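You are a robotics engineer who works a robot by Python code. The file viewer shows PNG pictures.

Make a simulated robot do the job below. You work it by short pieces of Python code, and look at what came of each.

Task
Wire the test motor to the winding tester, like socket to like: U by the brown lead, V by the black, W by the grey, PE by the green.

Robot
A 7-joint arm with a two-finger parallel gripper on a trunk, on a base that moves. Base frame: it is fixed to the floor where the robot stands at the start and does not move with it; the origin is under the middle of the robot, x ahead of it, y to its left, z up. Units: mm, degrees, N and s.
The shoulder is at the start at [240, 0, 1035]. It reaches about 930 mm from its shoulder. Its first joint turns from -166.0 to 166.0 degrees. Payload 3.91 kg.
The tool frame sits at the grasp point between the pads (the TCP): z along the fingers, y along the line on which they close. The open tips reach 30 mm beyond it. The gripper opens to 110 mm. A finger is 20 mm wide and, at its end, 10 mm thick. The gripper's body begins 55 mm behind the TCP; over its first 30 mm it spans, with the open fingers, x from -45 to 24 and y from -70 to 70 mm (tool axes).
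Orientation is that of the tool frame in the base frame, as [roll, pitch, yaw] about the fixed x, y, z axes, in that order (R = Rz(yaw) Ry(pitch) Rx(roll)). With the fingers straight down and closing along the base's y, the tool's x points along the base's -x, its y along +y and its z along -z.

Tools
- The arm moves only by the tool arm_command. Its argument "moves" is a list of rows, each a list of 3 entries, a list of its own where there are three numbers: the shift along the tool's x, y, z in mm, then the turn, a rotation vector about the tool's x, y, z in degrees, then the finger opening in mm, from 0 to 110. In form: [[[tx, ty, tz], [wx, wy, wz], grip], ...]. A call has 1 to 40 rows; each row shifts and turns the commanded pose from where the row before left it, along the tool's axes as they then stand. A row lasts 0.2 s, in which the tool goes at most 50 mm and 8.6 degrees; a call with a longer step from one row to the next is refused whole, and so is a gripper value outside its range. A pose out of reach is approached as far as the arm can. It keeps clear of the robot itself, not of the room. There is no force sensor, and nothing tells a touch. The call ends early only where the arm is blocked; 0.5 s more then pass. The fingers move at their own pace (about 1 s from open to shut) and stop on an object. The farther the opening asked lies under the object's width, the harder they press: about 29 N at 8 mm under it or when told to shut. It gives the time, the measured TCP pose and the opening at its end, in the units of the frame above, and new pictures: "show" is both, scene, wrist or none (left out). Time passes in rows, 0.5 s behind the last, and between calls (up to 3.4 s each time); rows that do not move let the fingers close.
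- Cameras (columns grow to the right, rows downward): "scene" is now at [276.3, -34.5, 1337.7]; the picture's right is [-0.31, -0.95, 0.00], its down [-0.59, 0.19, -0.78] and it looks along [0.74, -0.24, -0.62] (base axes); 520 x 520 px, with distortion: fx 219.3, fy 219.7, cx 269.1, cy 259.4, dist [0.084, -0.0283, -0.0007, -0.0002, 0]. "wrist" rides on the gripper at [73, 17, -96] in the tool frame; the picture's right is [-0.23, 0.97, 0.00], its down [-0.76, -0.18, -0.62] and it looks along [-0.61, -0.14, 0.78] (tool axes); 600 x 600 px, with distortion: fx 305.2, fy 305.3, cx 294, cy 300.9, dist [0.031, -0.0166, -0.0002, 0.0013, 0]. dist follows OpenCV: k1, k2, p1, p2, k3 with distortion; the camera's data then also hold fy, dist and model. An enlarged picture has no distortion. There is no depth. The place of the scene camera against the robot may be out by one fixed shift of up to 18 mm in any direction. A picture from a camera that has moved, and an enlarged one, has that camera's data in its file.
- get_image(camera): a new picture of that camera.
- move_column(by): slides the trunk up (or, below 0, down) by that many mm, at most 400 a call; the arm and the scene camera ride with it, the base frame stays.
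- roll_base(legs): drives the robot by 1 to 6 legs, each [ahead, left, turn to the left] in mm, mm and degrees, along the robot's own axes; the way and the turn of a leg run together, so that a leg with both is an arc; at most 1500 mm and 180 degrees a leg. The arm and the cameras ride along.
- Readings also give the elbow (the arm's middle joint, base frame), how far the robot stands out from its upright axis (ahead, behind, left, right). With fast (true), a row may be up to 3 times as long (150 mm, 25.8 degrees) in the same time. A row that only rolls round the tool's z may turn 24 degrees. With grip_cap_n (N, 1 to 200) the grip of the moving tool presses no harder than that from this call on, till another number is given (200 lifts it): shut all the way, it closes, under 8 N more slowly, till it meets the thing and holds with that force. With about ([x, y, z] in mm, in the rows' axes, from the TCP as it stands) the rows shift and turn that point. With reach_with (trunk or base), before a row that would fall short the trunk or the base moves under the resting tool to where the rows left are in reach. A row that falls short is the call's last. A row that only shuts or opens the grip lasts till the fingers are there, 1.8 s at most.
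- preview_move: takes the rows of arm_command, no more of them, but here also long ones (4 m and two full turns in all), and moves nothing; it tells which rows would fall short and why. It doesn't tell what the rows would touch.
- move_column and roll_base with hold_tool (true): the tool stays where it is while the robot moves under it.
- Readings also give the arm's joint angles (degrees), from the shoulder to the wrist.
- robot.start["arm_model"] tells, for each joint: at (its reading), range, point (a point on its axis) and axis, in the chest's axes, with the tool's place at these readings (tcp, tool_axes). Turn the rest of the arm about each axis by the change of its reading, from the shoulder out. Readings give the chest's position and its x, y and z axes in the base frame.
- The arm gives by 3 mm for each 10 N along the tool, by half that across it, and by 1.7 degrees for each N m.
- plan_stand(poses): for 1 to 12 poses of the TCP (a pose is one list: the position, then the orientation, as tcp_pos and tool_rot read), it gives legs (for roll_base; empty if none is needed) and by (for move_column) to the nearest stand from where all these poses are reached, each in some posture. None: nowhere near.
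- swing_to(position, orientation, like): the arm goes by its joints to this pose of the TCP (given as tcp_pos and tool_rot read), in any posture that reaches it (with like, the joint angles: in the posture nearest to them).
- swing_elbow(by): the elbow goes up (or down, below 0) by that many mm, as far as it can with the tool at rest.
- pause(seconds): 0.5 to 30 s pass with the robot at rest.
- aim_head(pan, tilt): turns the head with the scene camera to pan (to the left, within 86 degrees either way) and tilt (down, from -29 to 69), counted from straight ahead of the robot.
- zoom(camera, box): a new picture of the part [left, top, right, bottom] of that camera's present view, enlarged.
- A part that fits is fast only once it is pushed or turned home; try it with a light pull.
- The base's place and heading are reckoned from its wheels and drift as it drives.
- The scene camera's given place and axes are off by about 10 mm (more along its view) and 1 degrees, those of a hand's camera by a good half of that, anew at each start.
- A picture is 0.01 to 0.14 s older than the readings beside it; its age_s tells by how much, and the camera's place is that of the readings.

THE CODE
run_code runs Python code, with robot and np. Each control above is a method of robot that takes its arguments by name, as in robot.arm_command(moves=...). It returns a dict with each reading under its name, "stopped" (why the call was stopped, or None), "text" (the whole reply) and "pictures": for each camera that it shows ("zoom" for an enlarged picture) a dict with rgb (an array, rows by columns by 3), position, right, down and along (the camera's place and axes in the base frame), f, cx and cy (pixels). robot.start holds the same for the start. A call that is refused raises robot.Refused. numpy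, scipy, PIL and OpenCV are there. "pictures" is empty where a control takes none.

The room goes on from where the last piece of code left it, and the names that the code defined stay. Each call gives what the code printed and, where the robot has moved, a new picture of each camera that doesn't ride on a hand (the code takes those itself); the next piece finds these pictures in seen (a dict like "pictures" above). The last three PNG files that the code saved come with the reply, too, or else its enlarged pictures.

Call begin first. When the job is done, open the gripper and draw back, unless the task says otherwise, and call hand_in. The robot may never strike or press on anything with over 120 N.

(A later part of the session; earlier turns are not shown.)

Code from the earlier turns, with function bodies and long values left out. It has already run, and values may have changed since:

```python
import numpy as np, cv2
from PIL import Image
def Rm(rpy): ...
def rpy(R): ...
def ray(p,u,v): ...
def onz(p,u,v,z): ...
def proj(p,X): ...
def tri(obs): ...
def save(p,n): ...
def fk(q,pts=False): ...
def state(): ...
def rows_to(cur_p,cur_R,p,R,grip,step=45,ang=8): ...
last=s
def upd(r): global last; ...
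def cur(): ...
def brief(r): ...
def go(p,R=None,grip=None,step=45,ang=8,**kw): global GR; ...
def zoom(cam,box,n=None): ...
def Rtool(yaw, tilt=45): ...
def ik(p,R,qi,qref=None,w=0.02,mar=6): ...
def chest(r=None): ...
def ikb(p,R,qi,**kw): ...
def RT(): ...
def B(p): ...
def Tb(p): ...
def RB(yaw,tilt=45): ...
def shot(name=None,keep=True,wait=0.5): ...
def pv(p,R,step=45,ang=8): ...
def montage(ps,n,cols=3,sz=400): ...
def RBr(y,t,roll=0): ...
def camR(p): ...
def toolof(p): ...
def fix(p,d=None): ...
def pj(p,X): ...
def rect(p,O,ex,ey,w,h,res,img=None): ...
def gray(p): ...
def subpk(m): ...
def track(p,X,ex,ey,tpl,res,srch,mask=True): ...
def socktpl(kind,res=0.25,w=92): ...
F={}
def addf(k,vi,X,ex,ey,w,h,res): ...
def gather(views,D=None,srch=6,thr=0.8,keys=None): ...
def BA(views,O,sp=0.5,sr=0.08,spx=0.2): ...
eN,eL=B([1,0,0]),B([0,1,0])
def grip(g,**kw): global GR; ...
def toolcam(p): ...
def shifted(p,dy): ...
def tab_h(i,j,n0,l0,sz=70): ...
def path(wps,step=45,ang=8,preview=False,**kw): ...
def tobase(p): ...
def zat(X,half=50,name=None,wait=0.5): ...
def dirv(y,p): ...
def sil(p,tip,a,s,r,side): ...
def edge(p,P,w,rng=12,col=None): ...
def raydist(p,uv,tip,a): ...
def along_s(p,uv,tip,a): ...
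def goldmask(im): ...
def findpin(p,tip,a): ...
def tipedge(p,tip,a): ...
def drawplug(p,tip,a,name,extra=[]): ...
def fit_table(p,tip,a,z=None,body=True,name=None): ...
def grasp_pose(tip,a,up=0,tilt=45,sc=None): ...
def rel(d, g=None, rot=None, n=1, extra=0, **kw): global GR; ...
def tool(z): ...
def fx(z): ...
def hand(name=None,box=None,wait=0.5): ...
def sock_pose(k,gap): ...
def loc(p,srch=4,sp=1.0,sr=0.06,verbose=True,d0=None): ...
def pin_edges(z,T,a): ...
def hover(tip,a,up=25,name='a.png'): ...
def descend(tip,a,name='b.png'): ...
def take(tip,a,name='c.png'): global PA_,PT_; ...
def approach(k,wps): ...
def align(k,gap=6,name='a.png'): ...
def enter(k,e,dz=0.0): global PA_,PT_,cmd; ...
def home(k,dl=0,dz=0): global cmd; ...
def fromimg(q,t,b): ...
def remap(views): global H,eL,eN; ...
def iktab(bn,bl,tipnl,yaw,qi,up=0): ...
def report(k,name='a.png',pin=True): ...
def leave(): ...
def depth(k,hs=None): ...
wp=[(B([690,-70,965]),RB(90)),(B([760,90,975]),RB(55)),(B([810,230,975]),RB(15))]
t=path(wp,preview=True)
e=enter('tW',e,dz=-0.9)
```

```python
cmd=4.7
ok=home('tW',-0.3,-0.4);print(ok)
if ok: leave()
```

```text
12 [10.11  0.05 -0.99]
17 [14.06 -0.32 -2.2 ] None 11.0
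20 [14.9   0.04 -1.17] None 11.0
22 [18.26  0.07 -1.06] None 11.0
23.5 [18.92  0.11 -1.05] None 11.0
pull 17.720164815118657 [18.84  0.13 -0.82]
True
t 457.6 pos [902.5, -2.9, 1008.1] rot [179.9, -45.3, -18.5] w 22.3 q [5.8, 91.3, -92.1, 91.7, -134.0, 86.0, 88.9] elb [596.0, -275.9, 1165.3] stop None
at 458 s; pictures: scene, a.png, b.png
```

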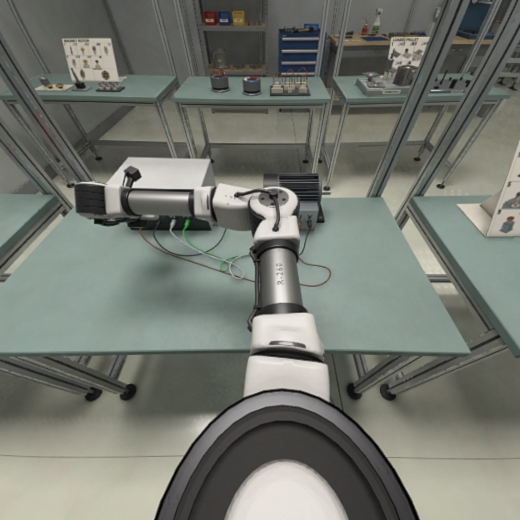

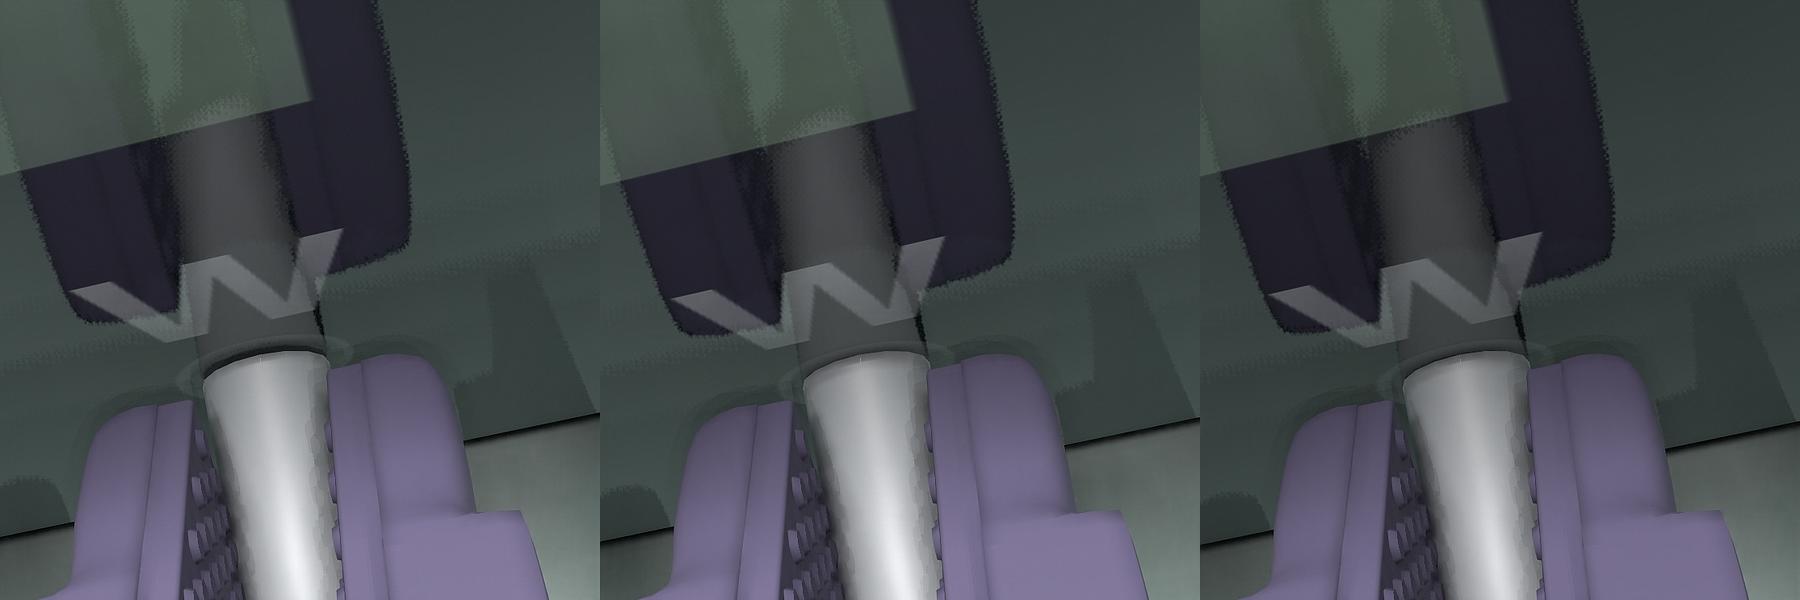

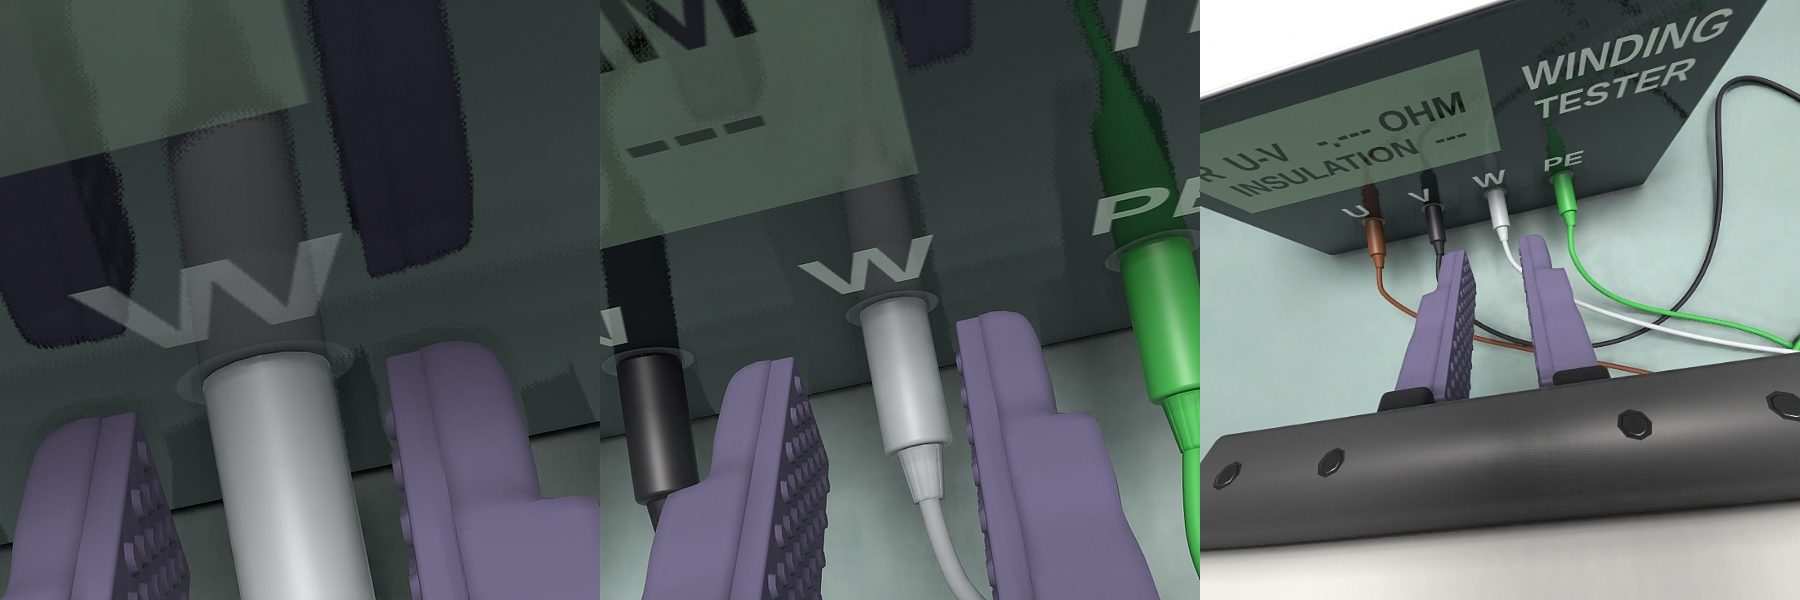

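```python
rel(B([0,0,15]));grip(110)
outs=[]
for c,ks in (((872,300,1010),['tU','tV','tW','tPE']),((880,-160,1010),['mPE','mW','mU','mV'])):
    path([(B([840,Tb(last['tcp_pos'])[1],1040]),RB(0)),(B([840,c[1],1040]),RB(0)),(B(c),RB(0))],step=40)
    X=np.mean([F[k][0] for k in ks],0)-20*eN
    z=zat(X,125);t,R,d=loc(z['full'],srch=8);q=fix(z,d)
    im=rect(q,X,-eL,-eN,1200,560,0.17)
    for s,col in ((0,(255,0,0)),(28.6,(255,255,0))):
        y=int(round(279.5+(s-20)/0.17));cv2.line(im,(0,y),(1199,y),col,1)
    outs.append(im)
Image.fromarray(np.vstack(outs)).save('a.png')
path([(B([800,-160,1060]),RB(0)),(B([640,-450,1130]),RB(20))],step=40)
upd(robot.pause(seconds=3));zoom('scene',[95,130,355,390],'b.png');print(last['text'])
```

```text
t 461.6 pos [922.8, 11.9, 1010.3] rot [179.8, -44.7, -18.0] w 110.1 q [2.1, 91.3, -91.7, 85.4, -133.3, 84.3, 86.3] elb [602.9, -251.5, 1165.1] stop None
 loc n 20 rms 0.047 d [-0.72  2.1  -0.3   0.01  0.08  0.05] sd [0.03 0.04 0.05]
t 465.7 pos [783.1, -426.9, 1007.6] rot [-179.4, -45.0, -18.5] w 110.1 q [68.2, 86.7, -88.5, 114.3, -127.0, 62.5, 54.0] elb [311.2, -519.6, 1135.6] stop None
 loc n 4 rms 0.056 d [ 0.33  1.4   0.57 -0.04  0.01  0.1 ] sd [0.12 0.14 0.18]
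t 469.0 pos [468.2, -624.3, 1131.5] rot [179.7, -45.1, 1.9] w 110.1 q [112.0, 83.1, -64.9, 106.2, -70.4, 75.0, -25.3] elb [43.6, -456.9, 1118.8] stop None
t: 472.0
tcp_pos: [468.2, -624.5, 1131.4]
tool_rot: [179.7, -45.0, 1.8]
gripper_width: 110.1
joint angles: [112.0, 83.2, -65.0, 106.2, -70.6, 75.0, -25.1]
elbow: [46.0, -458.5, 1119.3]
trunk travel left (down, up): [-664.0, 18.0]
robot x, y, heading: [24.5, -88.3, -18.1]
stands out: [636.0, 340.0, 340.0, 471.0]
chest position: [157.8, -131.3, 1148.2]
chest axes: [[0.9504, -0.3109, 0.0], [0.3109, 0.9504, 0.0], [0.0, 0.0, 1.0]]
head pan, tilt: [0.0, 50.0]
at 472 s; pictures: scene, a.png, b.png
```

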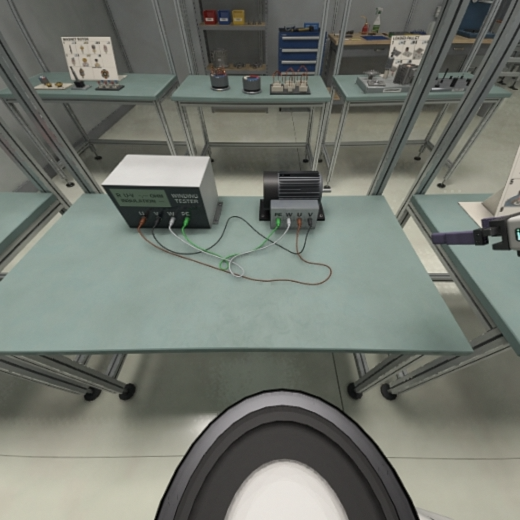

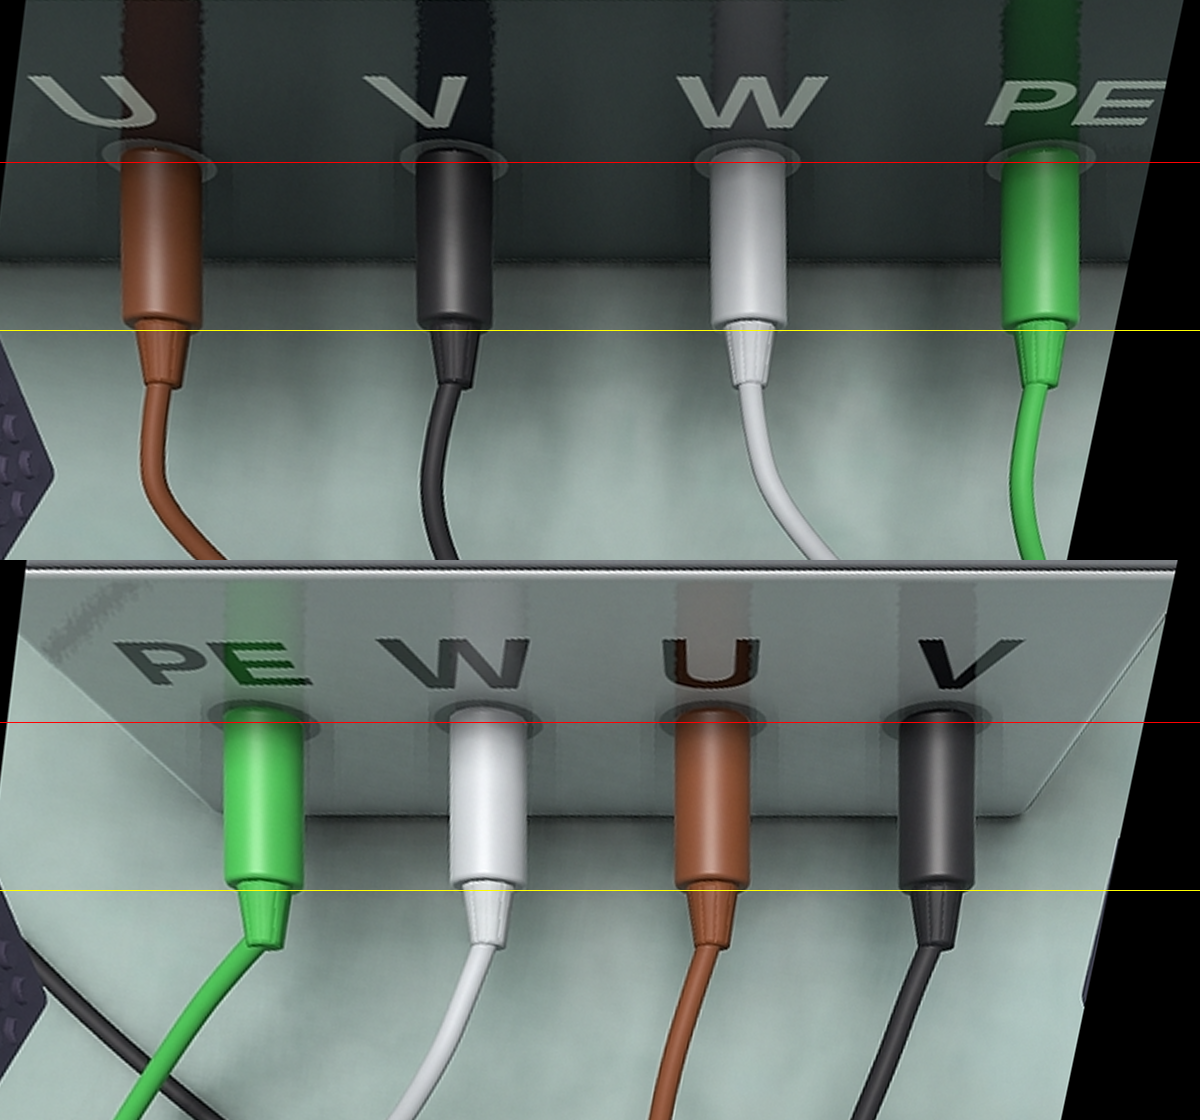

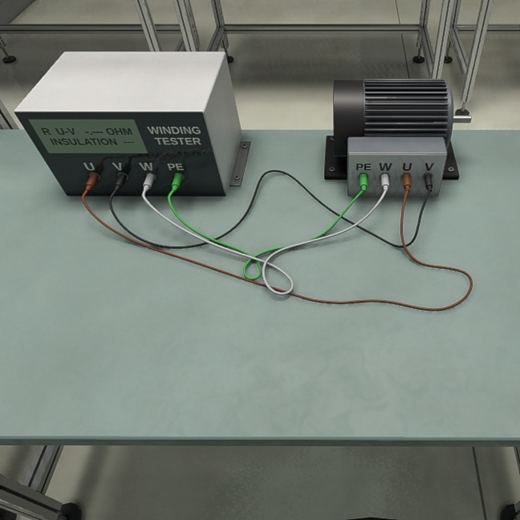

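Request:
hand_in()

```text
Handed in.
```

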